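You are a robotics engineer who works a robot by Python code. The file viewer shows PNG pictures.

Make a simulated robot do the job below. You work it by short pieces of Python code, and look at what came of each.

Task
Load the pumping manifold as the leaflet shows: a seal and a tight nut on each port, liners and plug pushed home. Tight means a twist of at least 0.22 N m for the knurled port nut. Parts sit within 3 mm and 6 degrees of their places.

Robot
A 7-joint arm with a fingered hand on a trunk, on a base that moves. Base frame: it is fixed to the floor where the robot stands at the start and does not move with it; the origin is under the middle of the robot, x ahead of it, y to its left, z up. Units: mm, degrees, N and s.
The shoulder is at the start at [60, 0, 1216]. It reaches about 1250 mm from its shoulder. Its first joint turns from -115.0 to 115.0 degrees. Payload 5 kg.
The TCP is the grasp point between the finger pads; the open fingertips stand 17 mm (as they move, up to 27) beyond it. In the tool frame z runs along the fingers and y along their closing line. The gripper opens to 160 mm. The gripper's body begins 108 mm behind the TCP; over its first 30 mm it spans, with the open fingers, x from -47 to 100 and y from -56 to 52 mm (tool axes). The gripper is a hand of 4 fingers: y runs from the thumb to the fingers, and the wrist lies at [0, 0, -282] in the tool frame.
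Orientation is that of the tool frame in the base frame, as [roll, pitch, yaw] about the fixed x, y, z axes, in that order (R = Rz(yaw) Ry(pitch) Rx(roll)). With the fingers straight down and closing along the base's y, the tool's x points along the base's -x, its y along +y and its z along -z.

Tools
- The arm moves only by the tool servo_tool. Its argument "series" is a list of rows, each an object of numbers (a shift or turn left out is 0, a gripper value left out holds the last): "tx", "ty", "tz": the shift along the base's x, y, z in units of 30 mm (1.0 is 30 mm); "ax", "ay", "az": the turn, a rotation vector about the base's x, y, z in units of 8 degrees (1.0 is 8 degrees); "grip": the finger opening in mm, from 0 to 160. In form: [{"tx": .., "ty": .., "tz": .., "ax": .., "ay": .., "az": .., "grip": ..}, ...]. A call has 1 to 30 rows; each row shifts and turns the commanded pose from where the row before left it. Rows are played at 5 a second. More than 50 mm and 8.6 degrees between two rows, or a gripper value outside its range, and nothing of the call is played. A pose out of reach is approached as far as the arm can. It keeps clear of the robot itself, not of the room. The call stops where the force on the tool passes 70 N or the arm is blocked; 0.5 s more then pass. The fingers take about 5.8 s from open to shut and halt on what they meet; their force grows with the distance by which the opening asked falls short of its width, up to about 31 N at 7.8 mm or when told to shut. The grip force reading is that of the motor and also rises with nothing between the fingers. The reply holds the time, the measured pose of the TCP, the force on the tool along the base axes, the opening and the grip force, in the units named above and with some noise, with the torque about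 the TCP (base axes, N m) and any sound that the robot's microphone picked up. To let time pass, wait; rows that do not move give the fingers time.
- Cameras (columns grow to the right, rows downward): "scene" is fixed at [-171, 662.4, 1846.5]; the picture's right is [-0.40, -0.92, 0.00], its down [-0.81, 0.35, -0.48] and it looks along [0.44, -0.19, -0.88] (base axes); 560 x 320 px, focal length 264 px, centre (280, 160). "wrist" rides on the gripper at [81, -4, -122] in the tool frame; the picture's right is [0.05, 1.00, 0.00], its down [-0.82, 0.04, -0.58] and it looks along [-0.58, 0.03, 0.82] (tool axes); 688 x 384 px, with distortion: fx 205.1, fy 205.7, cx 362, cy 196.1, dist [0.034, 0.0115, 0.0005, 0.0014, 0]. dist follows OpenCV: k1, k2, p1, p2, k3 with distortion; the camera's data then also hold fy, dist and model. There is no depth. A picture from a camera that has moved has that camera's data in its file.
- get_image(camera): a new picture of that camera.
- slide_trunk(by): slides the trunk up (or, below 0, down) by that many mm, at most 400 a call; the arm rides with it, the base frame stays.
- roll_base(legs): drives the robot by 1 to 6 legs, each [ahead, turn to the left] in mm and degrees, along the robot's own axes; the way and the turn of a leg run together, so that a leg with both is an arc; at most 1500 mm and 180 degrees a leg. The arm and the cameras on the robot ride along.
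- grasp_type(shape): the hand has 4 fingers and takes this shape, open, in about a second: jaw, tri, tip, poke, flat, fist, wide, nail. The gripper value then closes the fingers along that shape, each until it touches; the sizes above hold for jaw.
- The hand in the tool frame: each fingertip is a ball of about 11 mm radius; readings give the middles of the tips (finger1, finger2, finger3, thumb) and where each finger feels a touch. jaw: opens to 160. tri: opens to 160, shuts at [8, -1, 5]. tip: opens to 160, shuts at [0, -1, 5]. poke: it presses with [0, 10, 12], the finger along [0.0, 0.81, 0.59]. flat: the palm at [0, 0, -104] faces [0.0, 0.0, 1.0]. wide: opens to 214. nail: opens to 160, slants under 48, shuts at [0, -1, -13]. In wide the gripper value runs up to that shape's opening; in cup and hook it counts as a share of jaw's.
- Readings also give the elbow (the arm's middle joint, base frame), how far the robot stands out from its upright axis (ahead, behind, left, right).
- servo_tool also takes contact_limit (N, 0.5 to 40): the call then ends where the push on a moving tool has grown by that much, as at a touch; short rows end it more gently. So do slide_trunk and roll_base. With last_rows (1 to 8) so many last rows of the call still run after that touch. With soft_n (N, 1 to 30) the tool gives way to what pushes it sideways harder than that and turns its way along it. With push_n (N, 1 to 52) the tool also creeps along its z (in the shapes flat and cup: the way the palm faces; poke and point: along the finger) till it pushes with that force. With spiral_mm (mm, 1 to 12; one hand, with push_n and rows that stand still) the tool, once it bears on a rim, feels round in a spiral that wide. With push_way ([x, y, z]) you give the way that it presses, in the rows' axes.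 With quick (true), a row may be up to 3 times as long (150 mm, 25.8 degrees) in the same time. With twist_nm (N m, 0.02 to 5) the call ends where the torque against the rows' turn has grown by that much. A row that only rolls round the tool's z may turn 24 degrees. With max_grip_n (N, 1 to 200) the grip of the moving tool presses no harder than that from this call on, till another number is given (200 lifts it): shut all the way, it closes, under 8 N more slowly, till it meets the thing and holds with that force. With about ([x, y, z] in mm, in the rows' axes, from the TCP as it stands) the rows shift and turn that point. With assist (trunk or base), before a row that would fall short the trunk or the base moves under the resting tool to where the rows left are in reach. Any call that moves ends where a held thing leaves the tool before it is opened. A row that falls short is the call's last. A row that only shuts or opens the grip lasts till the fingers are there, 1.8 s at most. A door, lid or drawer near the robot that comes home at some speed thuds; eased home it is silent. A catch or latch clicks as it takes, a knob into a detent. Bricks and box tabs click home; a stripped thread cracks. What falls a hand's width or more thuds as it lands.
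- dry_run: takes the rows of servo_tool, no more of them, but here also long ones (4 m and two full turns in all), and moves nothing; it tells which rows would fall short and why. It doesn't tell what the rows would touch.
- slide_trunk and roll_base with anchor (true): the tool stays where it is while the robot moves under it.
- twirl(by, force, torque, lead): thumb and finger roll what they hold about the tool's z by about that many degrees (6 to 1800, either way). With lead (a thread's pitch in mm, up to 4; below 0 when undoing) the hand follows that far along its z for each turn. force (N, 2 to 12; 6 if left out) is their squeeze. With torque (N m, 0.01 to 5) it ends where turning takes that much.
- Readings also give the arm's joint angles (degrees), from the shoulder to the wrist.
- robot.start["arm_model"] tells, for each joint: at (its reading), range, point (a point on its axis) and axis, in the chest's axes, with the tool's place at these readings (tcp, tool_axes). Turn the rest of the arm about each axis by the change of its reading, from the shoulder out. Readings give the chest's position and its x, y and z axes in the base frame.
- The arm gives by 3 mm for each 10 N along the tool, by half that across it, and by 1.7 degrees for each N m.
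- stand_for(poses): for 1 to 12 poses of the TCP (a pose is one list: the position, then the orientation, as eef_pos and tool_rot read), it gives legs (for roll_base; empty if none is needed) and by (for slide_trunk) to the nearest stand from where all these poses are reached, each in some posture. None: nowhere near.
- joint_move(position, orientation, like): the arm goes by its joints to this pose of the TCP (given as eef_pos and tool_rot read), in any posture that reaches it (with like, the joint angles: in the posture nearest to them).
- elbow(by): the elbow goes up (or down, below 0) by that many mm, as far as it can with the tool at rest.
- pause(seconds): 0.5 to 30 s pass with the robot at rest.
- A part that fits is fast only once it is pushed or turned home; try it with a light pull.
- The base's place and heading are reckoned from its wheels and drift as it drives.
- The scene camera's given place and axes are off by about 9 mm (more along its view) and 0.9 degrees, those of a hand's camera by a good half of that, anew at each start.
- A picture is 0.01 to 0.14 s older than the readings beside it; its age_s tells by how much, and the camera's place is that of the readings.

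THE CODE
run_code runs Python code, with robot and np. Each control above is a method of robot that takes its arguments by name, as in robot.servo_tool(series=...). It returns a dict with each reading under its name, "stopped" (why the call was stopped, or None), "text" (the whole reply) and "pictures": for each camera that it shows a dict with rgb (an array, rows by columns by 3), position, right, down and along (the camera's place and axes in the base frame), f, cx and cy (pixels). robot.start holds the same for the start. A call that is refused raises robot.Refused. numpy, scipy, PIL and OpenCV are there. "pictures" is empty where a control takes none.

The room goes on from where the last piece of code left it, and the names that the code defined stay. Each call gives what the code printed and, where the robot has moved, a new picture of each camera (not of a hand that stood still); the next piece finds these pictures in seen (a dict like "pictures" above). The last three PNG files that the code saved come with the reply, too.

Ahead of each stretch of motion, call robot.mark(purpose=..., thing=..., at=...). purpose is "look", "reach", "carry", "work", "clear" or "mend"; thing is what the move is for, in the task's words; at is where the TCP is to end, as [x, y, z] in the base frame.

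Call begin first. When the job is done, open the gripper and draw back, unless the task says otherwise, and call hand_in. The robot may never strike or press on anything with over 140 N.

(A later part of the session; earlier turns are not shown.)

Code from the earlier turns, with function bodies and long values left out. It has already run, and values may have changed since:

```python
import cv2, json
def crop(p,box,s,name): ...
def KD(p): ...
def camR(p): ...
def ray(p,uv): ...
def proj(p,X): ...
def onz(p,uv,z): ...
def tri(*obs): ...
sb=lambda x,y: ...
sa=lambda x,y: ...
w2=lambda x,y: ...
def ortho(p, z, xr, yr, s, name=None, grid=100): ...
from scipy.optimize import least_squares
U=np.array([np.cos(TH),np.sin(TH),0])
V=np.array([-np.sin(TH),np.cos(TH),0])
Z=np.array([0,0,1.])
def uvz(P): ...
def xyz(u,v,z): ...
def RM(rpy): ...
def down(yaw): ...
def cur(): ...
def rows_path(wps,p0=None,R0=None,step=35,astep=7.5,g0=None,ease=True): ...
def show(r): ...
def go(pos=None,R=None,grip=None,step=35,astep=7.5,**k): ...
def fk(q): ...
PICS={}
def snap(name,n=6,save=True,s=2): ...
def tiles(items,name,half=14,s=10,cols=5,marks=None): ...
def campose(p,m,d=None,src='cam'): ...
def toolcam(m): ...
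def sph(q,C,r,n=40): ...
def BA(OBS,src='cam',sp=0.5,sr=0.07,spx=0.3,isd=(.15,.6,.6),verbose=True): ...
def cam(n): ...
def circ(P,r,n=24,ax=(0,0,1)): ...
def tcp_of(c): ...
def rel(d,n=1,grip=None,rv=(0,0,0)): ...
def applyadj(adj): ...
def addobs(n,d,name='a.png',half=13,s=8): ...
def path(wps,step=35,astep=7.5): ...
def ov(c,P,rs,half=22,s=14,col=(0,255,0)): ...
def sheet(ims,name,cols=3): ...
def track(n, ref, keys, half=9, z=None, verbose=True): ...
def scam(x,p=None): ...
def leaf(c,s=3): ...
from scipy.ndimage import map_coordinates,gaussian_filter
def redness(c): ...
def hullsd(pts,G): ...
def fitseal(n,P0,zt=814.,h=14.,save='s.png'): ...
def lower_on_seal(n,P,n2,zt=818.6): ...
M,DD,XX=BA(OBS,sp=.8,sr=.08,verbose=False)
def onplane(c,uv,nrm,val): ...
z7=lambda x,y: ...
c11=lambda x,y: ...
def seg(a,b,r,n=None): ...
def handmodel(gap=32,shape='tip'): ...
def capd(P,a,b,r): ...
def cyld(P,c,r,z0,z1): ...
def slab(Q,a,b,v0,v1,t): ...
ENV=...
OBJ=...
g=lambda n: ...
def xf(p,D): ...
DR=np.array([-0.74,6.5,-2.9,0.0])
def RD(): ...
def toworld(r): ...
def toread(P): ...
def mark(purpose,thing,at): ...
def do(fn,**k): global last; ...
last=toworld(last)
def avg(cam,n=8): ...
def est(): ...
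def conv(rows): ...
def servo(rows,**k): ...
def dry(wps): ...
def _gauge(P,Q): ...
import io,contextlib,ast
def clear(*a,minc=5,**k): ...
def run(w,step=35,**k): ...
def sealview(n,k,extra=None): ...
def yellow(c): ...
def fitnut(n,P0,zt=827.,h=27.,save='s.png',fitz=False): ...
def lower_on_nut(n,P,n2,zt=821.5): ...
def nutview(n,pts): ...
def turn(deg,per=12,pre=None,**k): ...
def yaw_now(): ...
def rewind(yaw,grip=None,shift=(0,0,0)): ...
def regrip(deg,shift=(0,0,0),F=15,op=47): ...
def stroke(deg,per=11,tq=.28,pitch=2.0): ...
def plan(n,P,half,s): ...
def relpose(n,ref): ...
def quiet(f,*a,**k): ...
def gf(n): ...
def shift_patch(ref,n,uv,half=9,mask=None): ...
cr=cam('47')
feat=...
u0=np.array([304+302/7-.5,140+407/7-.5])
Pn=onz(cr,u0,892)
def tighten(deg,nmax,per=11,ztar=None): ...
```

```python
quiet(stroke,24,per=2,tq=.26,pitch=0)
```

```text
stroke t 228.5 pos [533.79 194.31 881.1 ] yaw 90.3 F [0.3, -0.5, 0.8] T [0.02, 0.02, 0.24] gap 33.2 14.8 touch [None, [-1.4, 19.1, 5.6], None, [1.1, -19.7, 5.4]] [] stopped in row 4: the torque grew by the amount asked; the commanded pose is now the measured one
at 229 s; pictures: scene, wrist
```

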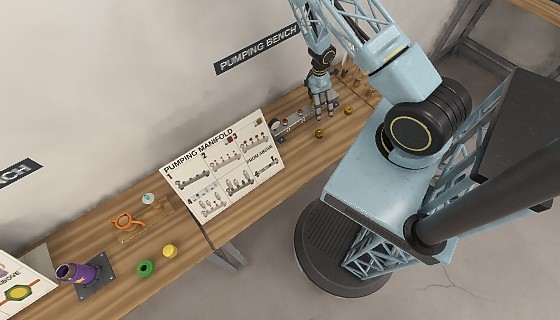

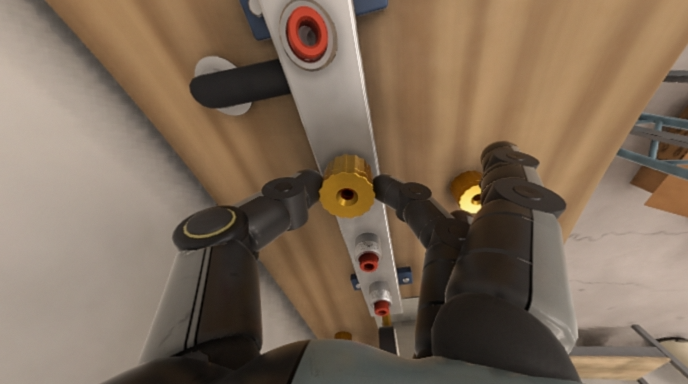

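```python
OBJ['p3']=(XX['p3'],20,845,889)
mark('clear','port nut on port 3',last['eef_pos']+30*Z)
servo(rel((0,0,0),1,grip=50,rv=(0,0,1.5)))
T,_=est();tg=XX['p4']+np.array([0,.5,0])-down(90).apply([0,36,0]);tg[2]=905
mark('mend','seal in port 4',tg-7*Z)
run([(T+32*Z,None,None,16),(tg+8*Z,down(90),None),(tg,None,None)],gap=50,skip=('p3','p4'))
snap('55',save=False);c=cam('55');T,Rt=tcp_of(c);F2=T+Rt.apply(last['fingertips'][1]);print(F2,F2-XX['p4'])
sheet([ov(c,XX['p4'],(10,12.5),s=9,half=22),ov(c,XX['p3']+18*Z,(7.5,20),s=9,half=22),ov(c,XX['mcF'],(),s=9,half=22)],'b.png')
tiles([('55',proj(c,XX['p4']+8*Z)[0],'55',[])],'a.png',half=35,s=9,cols=1)
```

```text
t: 229.9 | eef_pos: [525.7, 203.8, 879.0] | tool_rot: [179.6, -0.1, -88.6] | force: [0.2, 0.2, 0.4] | ft_torque: [-0.02, 0.01, 0.03] | finger_gap: 50.4 | grasp_force: 0.1 | shape: tip | fingertips: [[30.5, 116.2, -6.9], [-0.4, 35.3, 6.5], [-30.4, 119.9, -11.3], [0.2, -39.2, 5.0]] | joint angles: [10.9, 61.3, -27.5, 120.7, -93.3, -23.8, -80.0] | joints allow a turn about the tool's z of: [250.0, -150.0]
   world [534.79 194.09 879.  ] uvz [566.8   49.07 879.  ] yaw 90.7
clearance {}
every row is in reach
t: 231.6 | eef_pos: [584.2, 117.7, 903.8] | tool_rot: [-180.0, 0.1, -88.9] | force: [1.5, -0.1, -0.3] | ft_torque: [-0.02, -0.02, 0.01] | finger_gap: 49.7 | grasp_force: 0.0 | shape: tip | fingertips: [[30.2, 121.7, -12.7], [-0.4, 35.3, 6.5], [-29.9, 124.9, -15.3], [0.3, -38.5, 4.3]] | joint angles: [15.8, 62.7, -34.3, 112.8, -105.2, -31.4, -73.3] | joints allow a turn about the tool's z of: [240.0, -140.0]
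   world [592.17 107.25 903.8 ] uvz [599.75 -49.67 903.8 ] yaw 90.4
[558.29 108.64 898.36] [ 0.64  1.44 28.27]
at 232 s; pictures: scene, wrist, b.png, a.png
```

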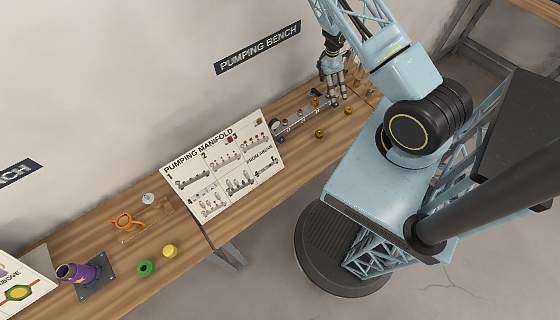

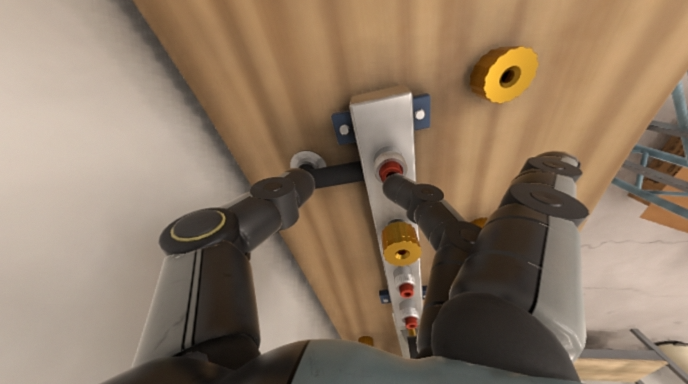

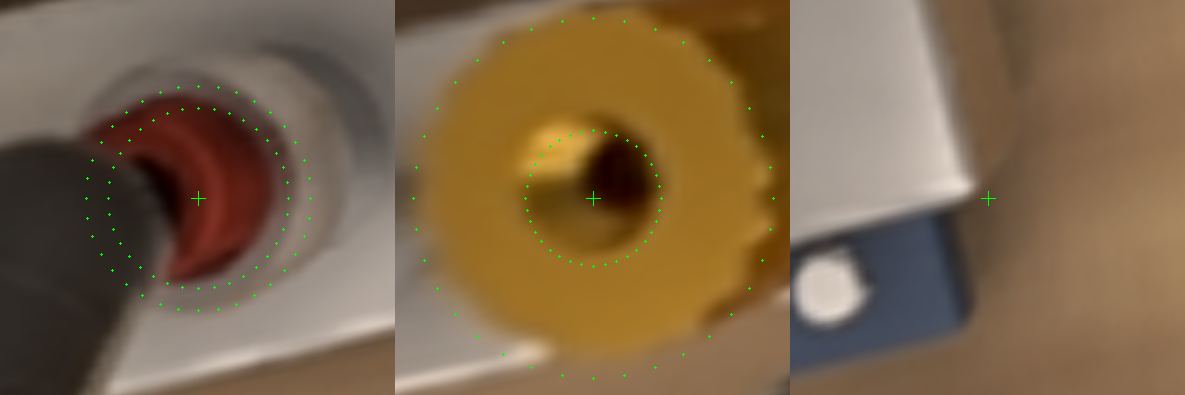

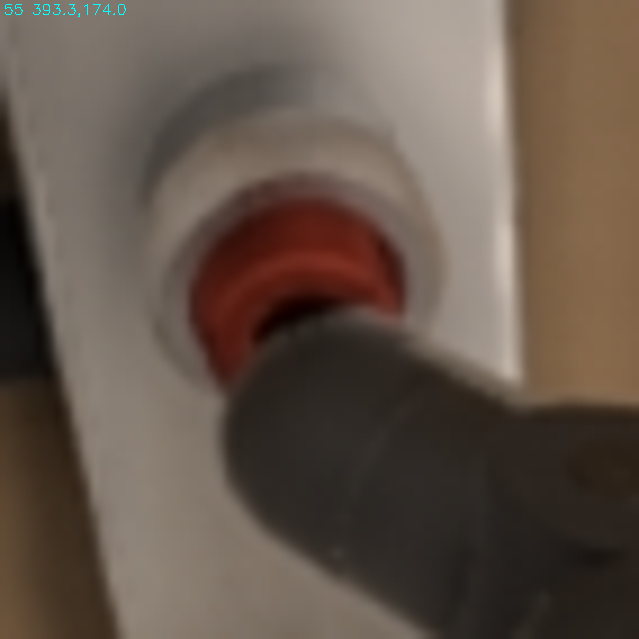

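```python
servo(rel((0,0,-3),1)+rel((0,0,-7),9),contact_limit=2)
servo(rel((.7,2,0),4)+rel((0,0,0),2),push_n=3)
mark('reach','port nut',np.r_[XX['n1'][:2],821])
T,_=est();N=XX['n1']
servo(path([(T+18*Z,None,None,9),(T+24*Z+[-25,-12,0],down(93),58)]))
snap('56',save=False);c=cam('56')
sheet([ov(c,XX['p4'],(10,12.5),s=9,half=22),ov(c,XX['p4']+9*Z,(5,9),s=9,half=22),ov(c,XX['mcF'],(),s=9,half=22)],'b.png')
tiles([('56',proj(c,XX['p4']+8*Z)[0],'56',[])],'a.png',half=35,s=9,cols=1)
```

```text
t: 232.8 | eef_pos: [585.2, 117.6, 901.6] | tool_rot: [-180.0, 0.1, -88.9] | force: [0.3, 1.2, 1.3] | ft_torque: [-0.01, -0.01, 0.02] | finger_gap: 49.8 | grasp_force: 0.1 | shape: tip | fingertips: [[30.2, 121.7, -12.7], [-0.4, 35.3, 6.5], [-29.9, 124.9, -15.3], [0.3, -38.5, 4.3]] | touch: [-, [5.8, 35.5, 18.8], -, -] | joint angles: [16.0, 62.9, -34.2, 112.6, -105.0, -31.3, -73.5] | joints allow a turn about the tool's z of: [240.0, -140.0] | stopped in row 3: the force on the tool changed by as much as was asked; the commanded pose now lies on the row's line, as far along as the tool got
STOPPED: stopped in row 3: the force on the tool changed by as much as was asked; the commanded pose now lies on the row's line, as far along as the tool got
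   world [593.17 107.13 901.6 ] uvz [600.69 -50.04 901.6 ] yaw 90.4
t: 234.5 | eef_pos: [584.5, 119.8, 901.2] | tool_rot: [-180.0, 0.1, -88.9] | force: [-0.3, -0.8, 1.8] | mean force: [-0.65, -0.26, 1.94] | ft_torque: [0.01, 0.03, 0.03] | finger_gap: 50.6 | grasp_force: 0.0 | shape: tip | fingertips: [[30.2, 121.7, -12.7], [0.3, 35.3, 6.1], [-29.9, 124.9, -15.3], [0.3, -38.5, 4.3]] | touch: [-, [-4.2, 35.2, 17.9], -, -] | joint angles: [15.7, 63.0, -34.2, 112.4, -105.2, -31.4, -73.0] | joints allow a turn about the tool's z of: [240.0, -140.0]
   world [592.5  109.34 901.2 ] uvz [600.61 -47.73 901.2 ] yaw 90.4
t: 235.5 | eef_pos: [560.0, 107.7, 926.5] | tool_rot: [-179.7, 0.0, -86.3] | force: [0.9, -0.3, 0.2] | ft_torque: [0.03, 0.01, -0.04] | finger_gap: 57.2 | grasp_force: 0.0 | shape: tip | fingertips: [[30.2, 121.7, -12.7], [0.5, 39.2, 5.3], [-29.9, 124.9, -15.3], [0.0, -41.4, 3.9]] | joint angles: [16.8, 59.1, -34.4, 117.2, -104.5, -30.1, -79.8] | joints allow a turn about the tool's z of: [250.0, -140.0]
   world [567.84  97.56 926.5 ] uvz [573.75 -52.73 926.5 ] yaw 93.0
at 235 s; pictures: scene, wrist, b.png, a.png
```

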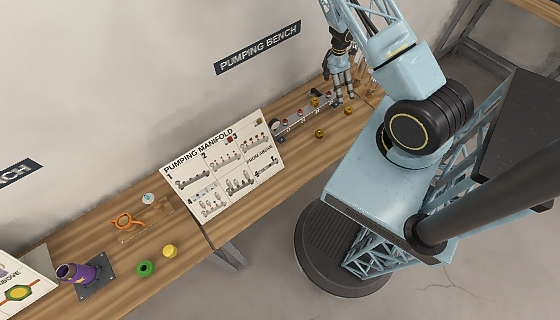

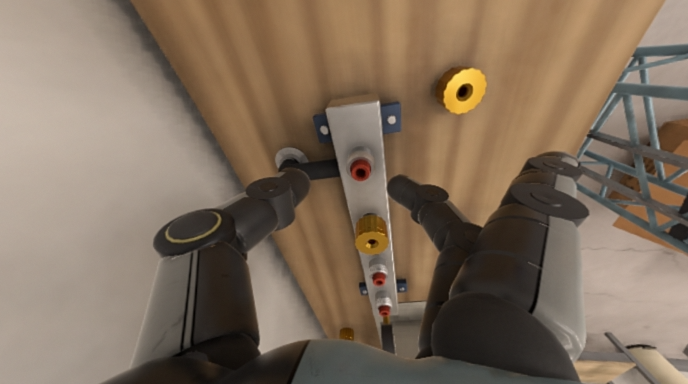

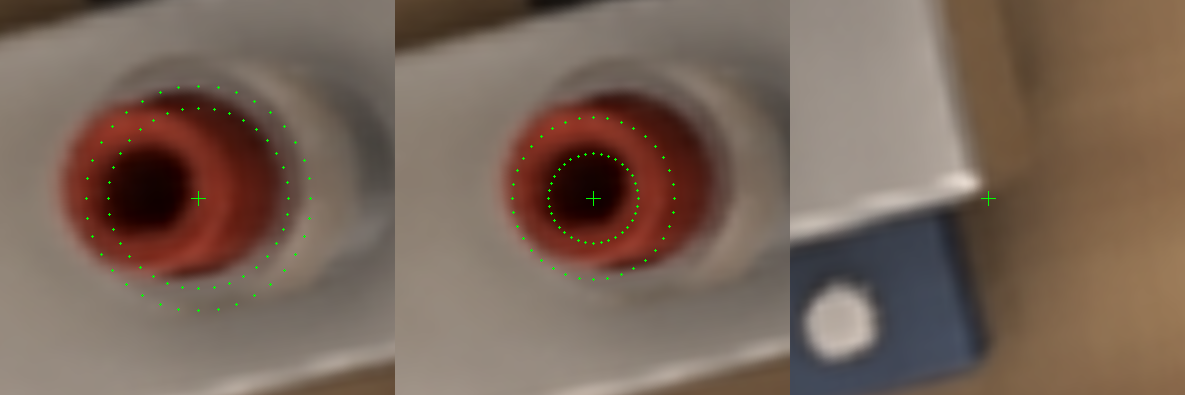

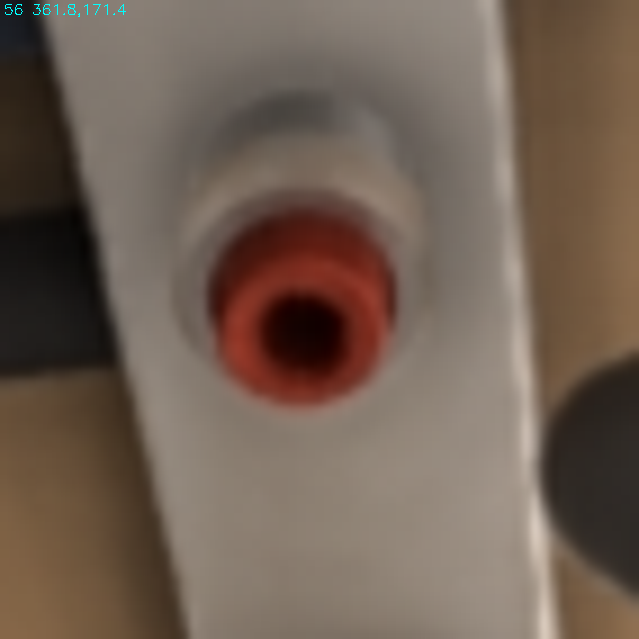

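```python
N=XX['n4'];mark('reach','port nut behind the leaflet',np.r_[N[:2],821])
run([(xyz(615,50,938),down(45),None),(xyz(660,140,938),down(20),None),(xyz(680,290,880),down(15),None),(xyz(686,460,868),down(15),None),(np.r_[N[:2],856],down(15),None,15)],gap=58)
snap('57');N,T=fitnut('57',N)
```

```text
clearance {'wall': (12.3, 'wrist', 4, 1.0), 'leaf': (23.3, 'cam', 3, 0.36), 'n4': (17.6, 'f2', 4, 0.67)}
every row is in reach
t: 241.1 | eef_pos: [525.6, 653.0, 854.0] | tool_rot: [179.8, -0.3, -164.4] | force: [-0.7, 0.4, 0.4] | ft_torque: [0.02, -0.02, -0.03] | finger_gap: 57.2 | grasp_force: 0.1 | shape: tip | fingertips: [[30.2, 121.7, -12.7], [0.5, 39.2, 5.3], [-29.9, 124.9, -15.3], [0.0, -41.4, 3.9]] | joint angles: [-35.4, 73.5, -38.7, 96.8, -107.7, -39.4, 62.7] | joints allow a turn about the tool's z of: [110.0, -270.0]
   world [540.49 643.26 854.  ] uvz [688.56 481.45 854.  ] yaw 14.9
nut [541.77 640.69 827.  ] [689.13 478.64 827.  ] dil -0.92 TCP [540.69 641.97 854.35] d [  1.08  -1.28 -27.35] tool [-0.84 -1.62 27.34]
at 241 s; pictures: scene, wrist, w_57.png, s.png
```

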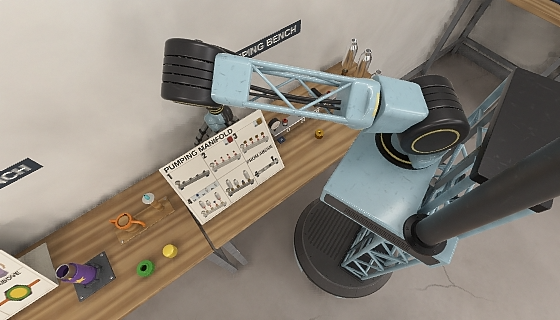

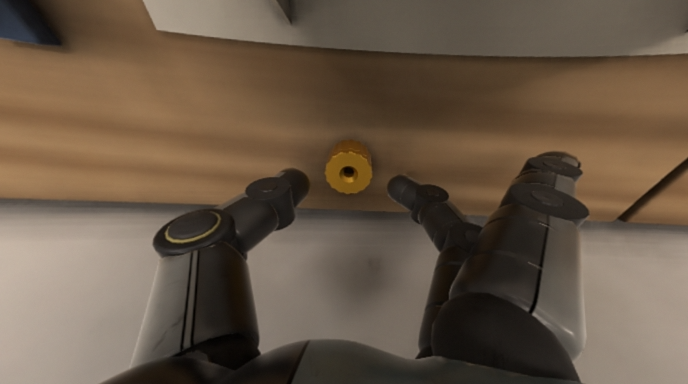

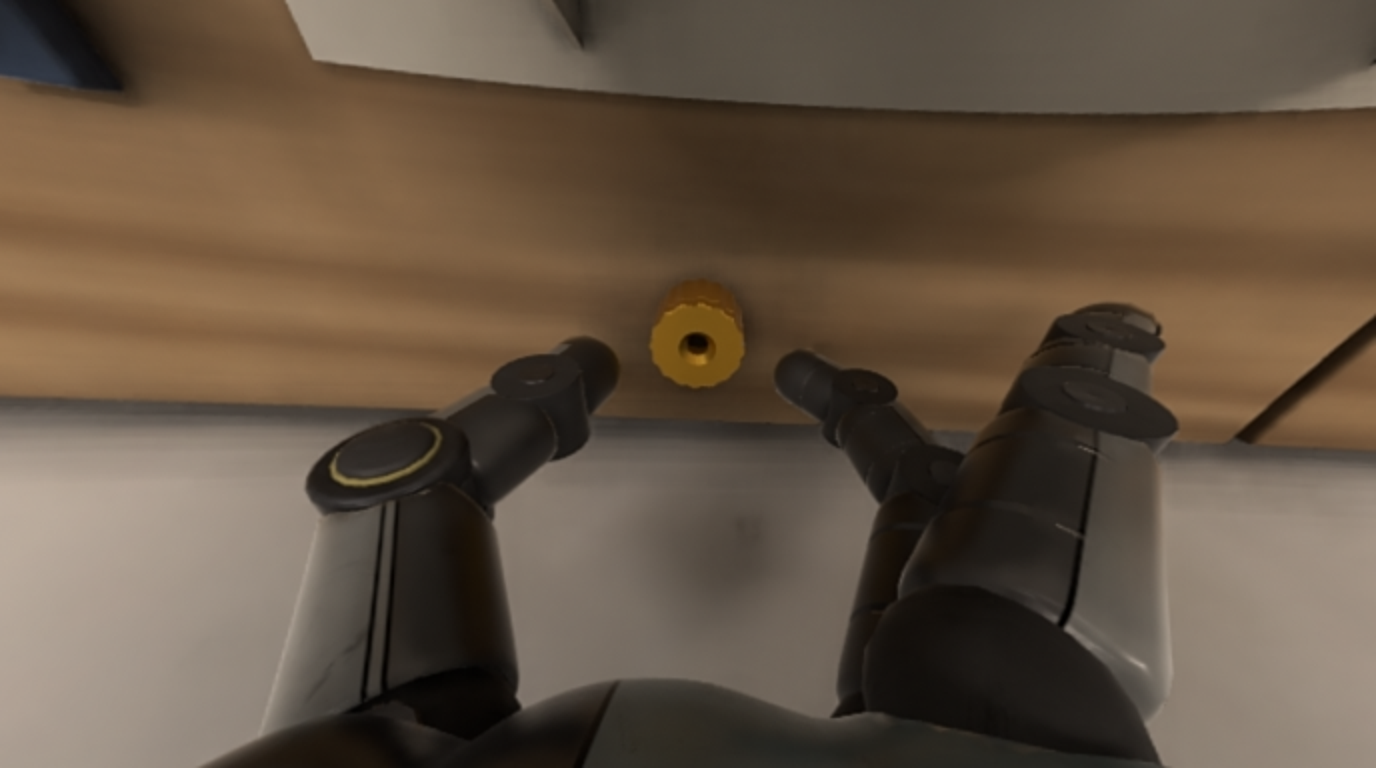

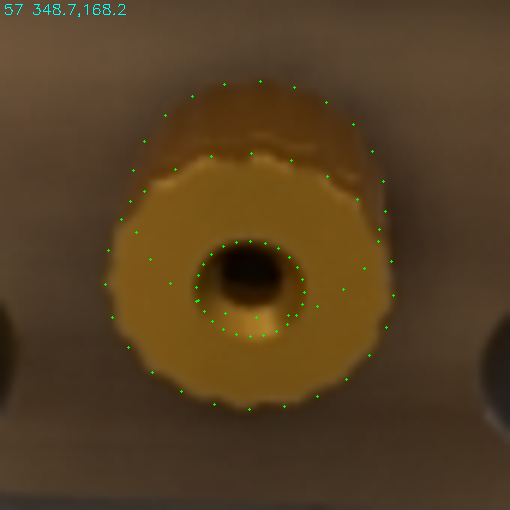

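```python
def armpts():
    pts,Rt=fk(last['joint angles']);A=np.array(last['chest axes']).T
    return [RD().apply(A@p+last['chest position'])+DR[1:] for p in pts]
AP=armpts();print([uvz(p) for p in AP])
for dz in(0,-34):
    P=np.array([AP[5]+(AP[4]-AP[5])*t for t in np.linspace(0,1,11)])+dz*Z;Q=np.c_[P@U,P@V,P[:,2]];print(ENV['leaf'](P,Q))
```

```text
[array([  88.48,  209.32, 1276.69]), array([  88.48,  209.35, 1376.69]), array([ 175.16,  323.86, 1419.24]), array([ 404.84,  582.14, 1486.12]), array([ 515.38,  571.13, 1379.9 ]), array([ 690.56,  480.15, 1136.53]), array([ 690.24,  480.45, 1066.53]), array([689.3 , 481.37, 854.83])]
[139.34 140.9  148.45 161.19 178.02 197.92 220.09 243.9  268.93 294.88 321.52]
[124.18 119.39 121.76 130.93 145.65 164.47 186.18 209.9  235.03 261.17 288.05]
at 241 s; pictures: none, as the robot has not moved
```

```python
for y in(54,58,62,66,140,144,148,152):
    print(y,end=' ');clear([(None,None,None)],gap=47,start=(np.r_[XX['p1'][:2],881],down(y)),skip=('p1',))
def grab_nut(n,N,n2):
    e=lower_on_nut(n,N,n2)
    assert abs(e[0])<4 and abs(e[1])<5
    d=cur()[1].apply([e[0]+.7,e[1]+.7,0])
    servo(rel((d[0],d[1],0),1,grip=48)+rel((0,0,0),2,grip=0),max_grip_n=14)
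    assert 30<last['finger_gap']<42
    snap(n2+'g',save=False);P,T=fitnut(n2+'g',N,save='a.png');return tcp_of(cam(n2+'g'))[1].inv().apply(P-T)
NT=grab_nut('57',N,'58')
```

```text
54 clearance {'leaf': (21.3, 'f3', 0, 1.0), 'gauge': (5.0, 'f2', 0, 1.0)}
58 clearance {'leaf': (16.2, 'f3', 0, 1.0), 'gauge': (7.5, 'f2', 0, 0.0)}
62 clearance {'leaf': (13.0, 'f3', 0, 1.0), 'gauge': (10.0, 'f2', 0, 0.0)}
66 clearance {'leaf': (12.2, 'f3', 0, 0.0), 'gauge': (12.5, 'f2', 0, 1.0)}
140 clearance {'gauge': (12.5, 'thumb', 0, 1.0)}
144 clearance {'gauge': (10.2, 'thumb', 0, 1.0)}
148 clearance {'gauge': (7.7, 'thumb', 0, 1.0), 'p2': (22.8, 'f1', 0, 1.0)}
152 clearance {'gauge': (5.1, 'thumb', 0, 0.0), 'p2': (16.6, 'f1', 0, 0.0)}
t: 242.1 | eef_pos: [528.6, 651.0, 823.2] | tool_rot: [179.8, -0.4, -164.4] | force: [0.2, -0.3, -0.8] | ft_torque: [-0.02, 0.02, -0.01] | finger_gap: 57.2 | grasp_force: 0.1 | shape: tip | fingertips: [[30.2, 121.7, -12.7], [0.5, 39.2, 5.3], [-29.9, 124.9, -15.3], [0.0, -41.4, 3.9]] | joint angles: [-34.2, 76.4, -37.4, 94.6, -106.2, -38.3, 62.0] | joints allow a turn about the tool's z of: [110.0, -270.0]
   world [543.46 641.22 823.2 ] uvz [690.91 478.71 823.2 ] yaw 14.9
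nut [542.89 641.88 827.  ] [690.53 479.5  827.  ] dil -0.89 TCP [544.2  641.65 822.5 ] d [-1.31  0.23  4.5 ] tool [ 1.23  0.57 -4.49]
t: 244.2 | eef_pos: [525.8, 651.6, 819.7] | tool_rot: [179.8, -0.3, -164.4] | force: [-0.2, 0.1, 0.6] | mean force: [0.07, -0.29, -0.22] | ft_torque: [0.01, -0.01, -0.01] | finger_gap: 34.9 | grasp_force: 13.9 | shape: tip | fingertips: [[30.3, 108.7, -2.6], [-0.3, 27.1, 6.3], [-30.0, 108.0, -2.5], [0.5, -30.8, 4.8]] | touch: [-, [0.6, 19.6, 6.3], -, [-2.2, -19.9, 3.8]] | joint angles: [-34.3, 76.4, -37.2, 94.7, -106.0, -38.1, 61.9] | joints allow a turn about the tool's z of: [110.0, -270.0]
   world [540.67 641.85 819.7 ] uvz [688.37 480.05 819.7 ] yaw 14.9
nut [542.42 639.32 827.  ] [689.4  477.14 827.  ] dil -0.4 TCP [541.4  639.95 821.49] d [ 1.02 -0.64  5.51] tool [-0.79 -0.85 -5.52]
at 244 s; pictures: scene, wrist, s.png, a.png
```

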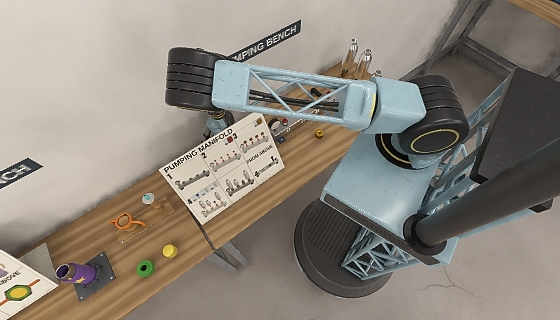

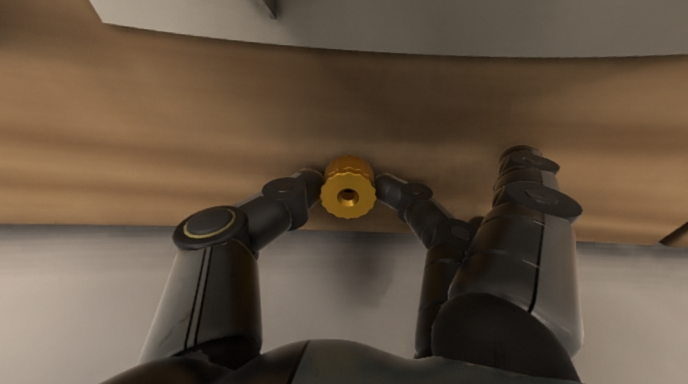

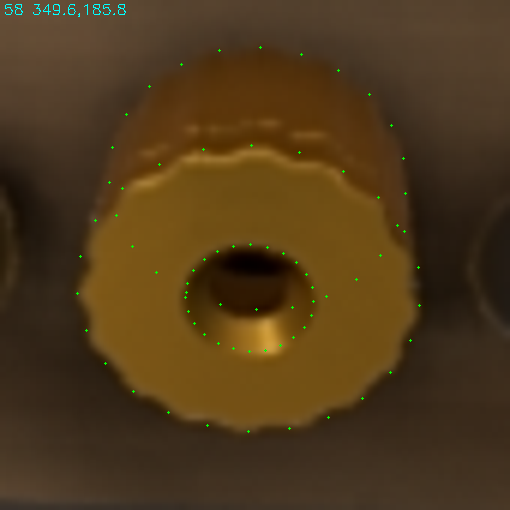

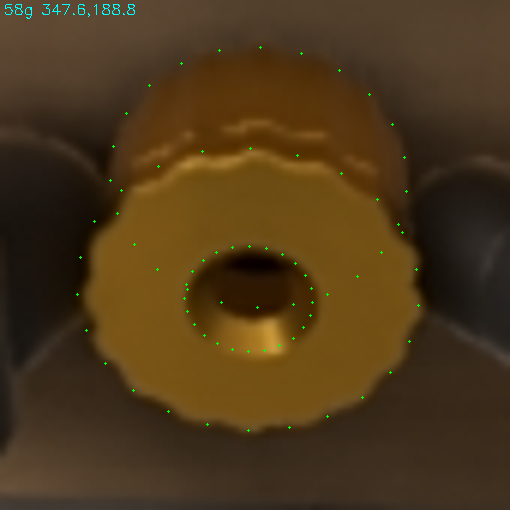

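```python
OBJ.pop('n4');mark('carry','port nut to port 1',XX['p1']+16*Z)
T,_=est();Q=uvz(XX['p1']);heldnut=seg((0,0,4),(0,0,8),21)
run([(T+20*Z-2*U,None,None,10),(xyz(682,440,872),down(15),None),(xyz(680,300,885),down(15),None),(xyz(660,200,958),down(22),None),(xyz(615,180,958),down(70),None),(xyz(Q[0]+3,Q[1]-22,926),down(146),None)],gap=38,held=heldnut)
snap('59')
Pb=nutview('59',[(XX['p1']+9*Z,(5,9)),(XX['p1'],(12,)),(XX['p2'],(10,12.5)),(XX['n3'],(7.5,20))])
print(XX['p1']-Pb)
```

```text
clearance {'wall': (11.7, 'wrist', 0, 0.0), 'leaf': (19.7, 'cam', 2, 0.63), 'gauge': (14.8, 'f3', 4, 0.71), 'p1': (19.1, 'held', 5, 1.0)}
every row is in reach
t: 251.3 | eef_pos: [497.3, 356.4, 932.3] | tool_rot: [180.0, 0.3, -47.2] | force: [0.3, 0.8, -1.6] | ft_torque: [0.05, 0.02, 0.01] | finger_gap: 35.1 | grasp_force: 14.2 | shape: tip | fingertips: [[29.7, 99.6, 3.0], [-0.3, 27.1, 6.3], [-30.3, 100.9, 1.3], [0.5, -30.8, 4.8]] | touch: [-, [0.7, 19.2, 6.1], -, [-2.3, -19.9, 4.2]] | joint angles: [2.6, 51.2, -17.3, 125.0, -110.8, -14.6, -91.9] | joints allow a turn about the tool's z of: [270.0, -120.0]
   world [508.36 347.05 932.3 ] uvz [580.86 203.65 932.3 ] yaw 132.1
t: 252.1 | eef_pos: [489.7, 360.4, 926.7] | tool_rot: [179.8, 0.3, -32.8] | force: [-0.3, -0.7, -1.7] | ft_torque: [0.01, -0.03, -0.01] | finger_gap: 35.1 | grasp_force: 13.3 | shape: tip | fingertips: [[29.7, 99.6, 3.0], [-0.3, 27.1, 6.3], [-30.3, 100.9, 1.3], [0.5, -30.8, 4.8]] | touch: [-, [0.7, 20.7, 6.6], -, [-1.8, -20.5, 3.7]] | joint angles: [6.2, 51.0, -12.5, 125.7, -113.5, -10.6, -104.3] | joints allow a turn about the tool's z of: [290.0, -110.0]
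   world [500.81 351.15 926.7 ] uvz [574.63 209.56 926.7 ] yaw 146.5
TCP [499.88 349.02 927.63] nut bottom [499.6  350.13 906.15] tilt [-0.25 -0.11]
[ -7.6   18.97 -36.06]
at 252 s; pictures: scene, wrist, w_59.png, b.png
```

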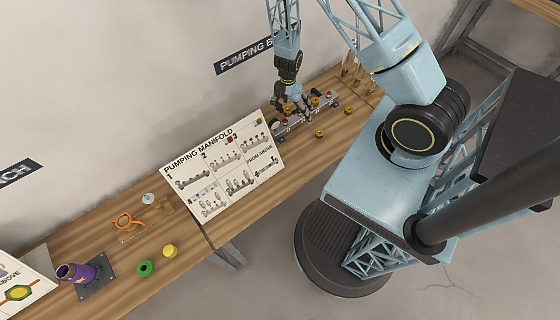

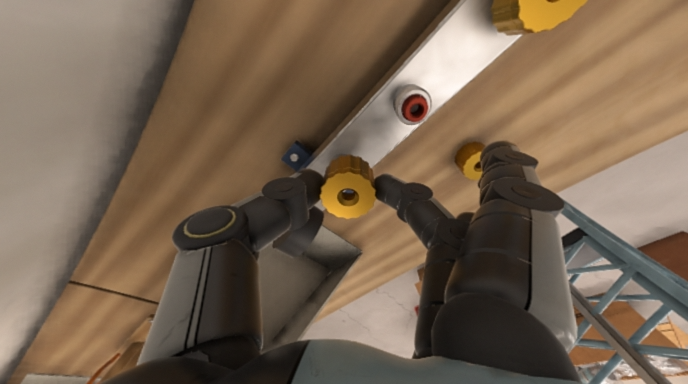

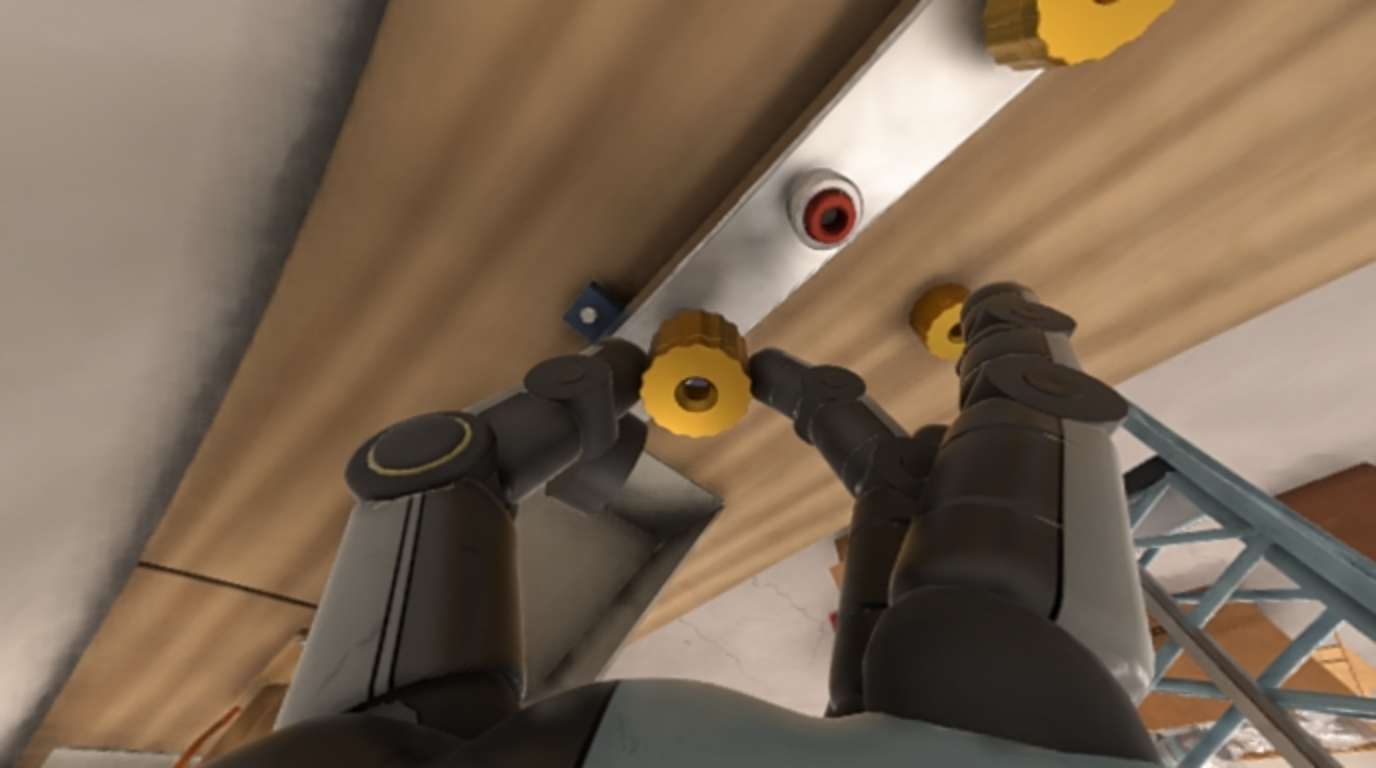

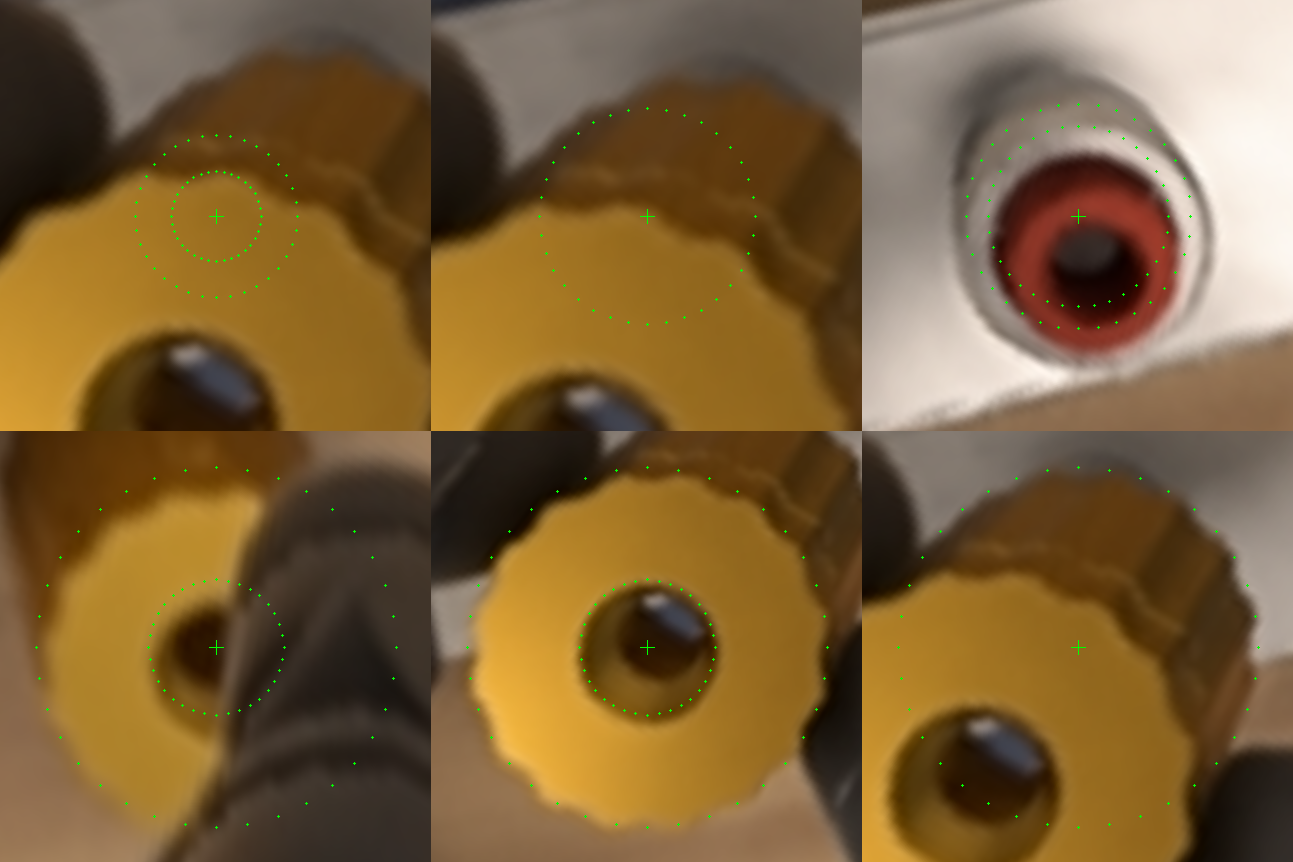

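```python
servo(rel((-9.6,18.3,-12),2)+rel((0,0,-10.5),2))
snap('60',save=False)
Pb=nutview('60',[(XX['p1']-12*Z,(14,)),(XX['p1']-24.5*Z,(14,)),(XX['p2'],(10,12.5)),(XX['scrLB'],(4.5,))])
print(XX['p1']-Pb)
tiles([('45',(349,180),'45',[]),('60',(349,180),'60',[])],'a.png',half=42,s=7,cols=2)
```

```text
t: 253.3 | eef_pos: [482.0, 377.3, 903.8] | tool_rot: [179.8, 0.2, -33.1] | force: [0.0, 0.0, -1.2] | ft_torque: [0.04, -0.02, -0.03] | finger_gap: 35.1 | grasp_force: 13.9 | shape: tip | fingertips: [[29.7, 99.6, 3.0], [-0.3, 27.1, 6.3], [-30.3, 100.9, 1.3], [0.5, -30.8, 4.8]] | touch: [-, [0.5, 20.4, 5.8], -, [-1.9, -19.9, 4.2]] | joint angles: [7.9, 53.2, -8.0, 124.9, -110.7, -6.9, -105.6] | joints allow a turn about the tool's z of: [290.0, -110.0]
   world [493.33 368.14 903.8 ] uvz [571.81 227.92 903.8 ] yaw 146.2
TCP [492.85 367.78 902.97] nut bottom [492.58 368.9  881.49] tilt [-0.26 -0.06]
[ -0.57   0.19 -11.4 ]
at 253 s; pictures: scene, wrist, b.png, a.png
```

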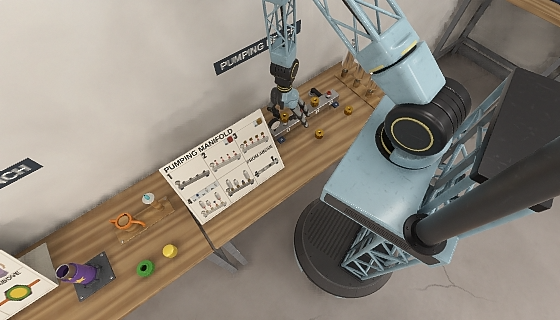

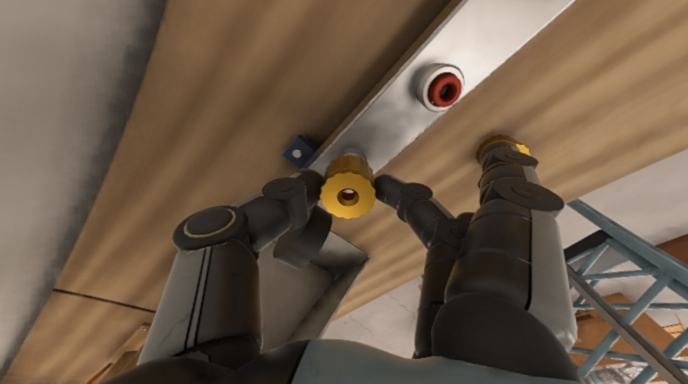

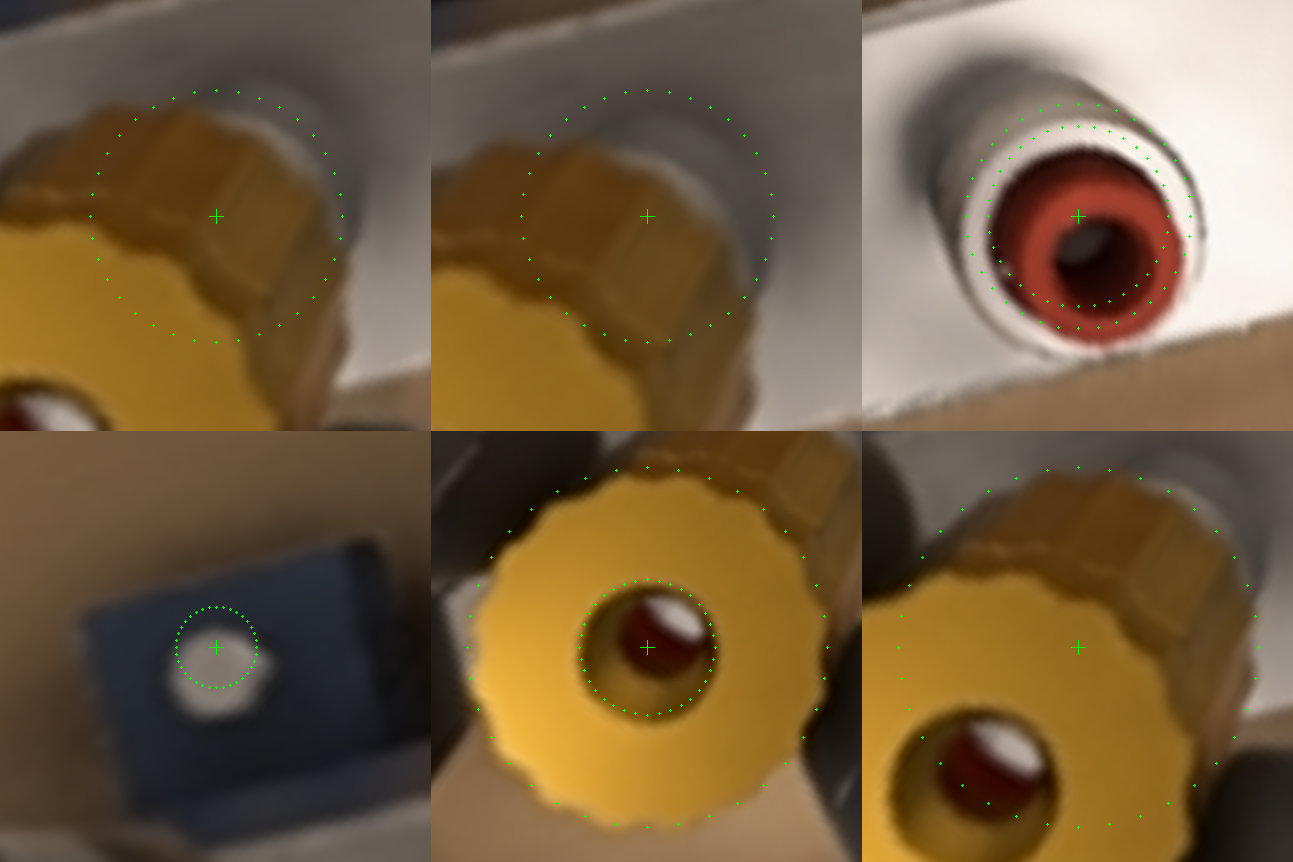

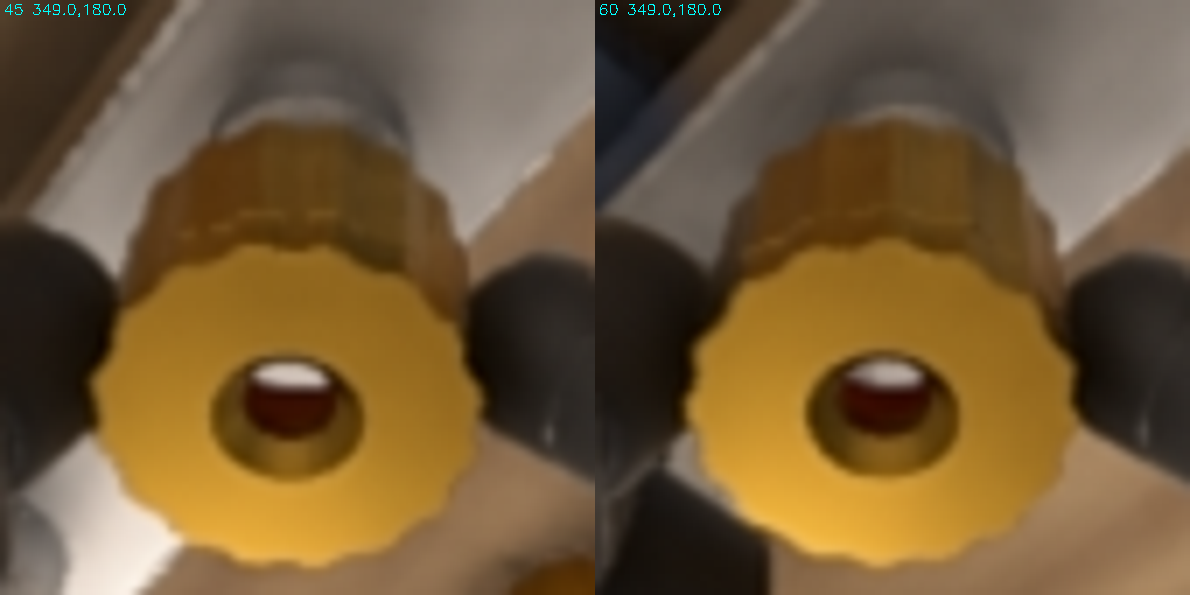

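```python
def set_nut(d,deg,per=14):
    servo(rel((d[0],d[1],-4),1)+rel((0,0,-4),2)+rel((0,0,-14),12),contact_limit=4)
    assert last['eef_pos'][2]<889.3,'too high'
    F=RD().apply(np.array(last['force']));sh=np.clip(F/4.5,-1,1);sh[2]=0
    mark('work','port nut',last['eef_pos']-5*Z)
    servo(rel(sh,1)+rel((0,0,0),2),push_n=3)
    turn(deg,per=per,push_n=3,twist_nm=.28)
NT=np.array([-.3,-.9,-5.5])
set_nut((-1.5,-.6),86)
snap('61',save=False)
Pb=nutview('61',[(XX['p2'],(10,12.5))])
```

```text
t: 256.3 | eef_pos: [479.2, 377.2, 886.3] | tool_rot: [179.8, 0.3, -33.0] | force: [1.5, -0.9, -3.1] | ft_torque: [-0.02, 0.02, 0.0] | finger_gap: 35.1 | grasp_force: 14.2 | shape: tip | fingertips: [[29.7, 99.6, 3.0], [-0.3, 27.1, 6.3], [-30.3, 100.9, 1.3], [0.5, -30.8, 4.8]] | touch: [-, [1.2, 20.5, 5.9], -, [-1.8, -20.0, 4.3]] | joint angles: [11.6, 55.0, -3.8, 124.2, -109.6, -3.4, -107.9] | joints allow a turn about the tool's z of: [290.0, -110.0] | stopped in row 12: the force on the tool changed by as much as was asked; the commanded pose now lies on the row's line, as far along as the tool got
STOPPED: stopped in row 12: the force on the tool changed by as much as was asked; the commanded pose now lies on the row's line, as far along as the tool got
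   world [490.53 368.08 886.3 ] uvz [569.08 228.58 886.3 ] yaw 146.3
t: 257.0 | eef_pos: [479.2, 377.1, 885.8] | tool_rot: [179.8, 0.2, -33.0] | force: [0.8, -0.4, 2.7] | mean force: [-0.2, -0.28, 1.55] | ft_torque: [-0.02, 0.02, 0.02] | finger_gap: 35.1 | grasp_force: 14.1 | shape: tip | fingertips: [[29.7, 99.6, 3.0], [-0.3, 27.1, 6.3], [-30.3, 100.9, 1.3], [0.5, -30.8, 4.8]] | touch: [-, [1.0, 19.8, 5.8], -, [-1.7, -20.3, 3.6]] | joint angles: [11.8, 55.1, -3.6, 124.2, -109.6, -3.2, -108.0] | joints allow a turn about the tool's z of: [360.0, -110.0]
   world [490.53 367.98 885.8 ] uvz [569.06 228.48 885.8 ] yaw 146.3
t: 258.9 | eef_pos: [479.7, 376.9, 886.1] | tool_rot: [-179.9, 0.3, -119.7] | force: [2.6, -1.4, 0.9] | ft_torque: [-0.03, -0.01, 0.03] | finger_gap: 35.2 | grasp_force: 14.1 | shape: tip | fingertips: [[29.7, 99.6, 3.0], [-0.3, 27.1, 6.3], [-30.3, 100.9, 1.3], [0.5, -30.8, 4.8]] | touch: [-, [1.2, 18.9, 6.7], -, [-0.2, -19.8, 4.1]] | joint angles: [6.3, 55.5, -9.4, 124.7, -88.9, -7.9, -40.0] | joints allow a turn about the tool's z of: [360.0, -200.0]
   world [491.03 367.77 886.1 ] uvz [569.48 228.15 886.1 ] yaw 59.6
TCP [490.54 369.07 886.22] nut bottom [491.53 368.93 864.72] tilt [0.18 0.16]
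at 259 s; pictures: scene, wrist, b.png
```

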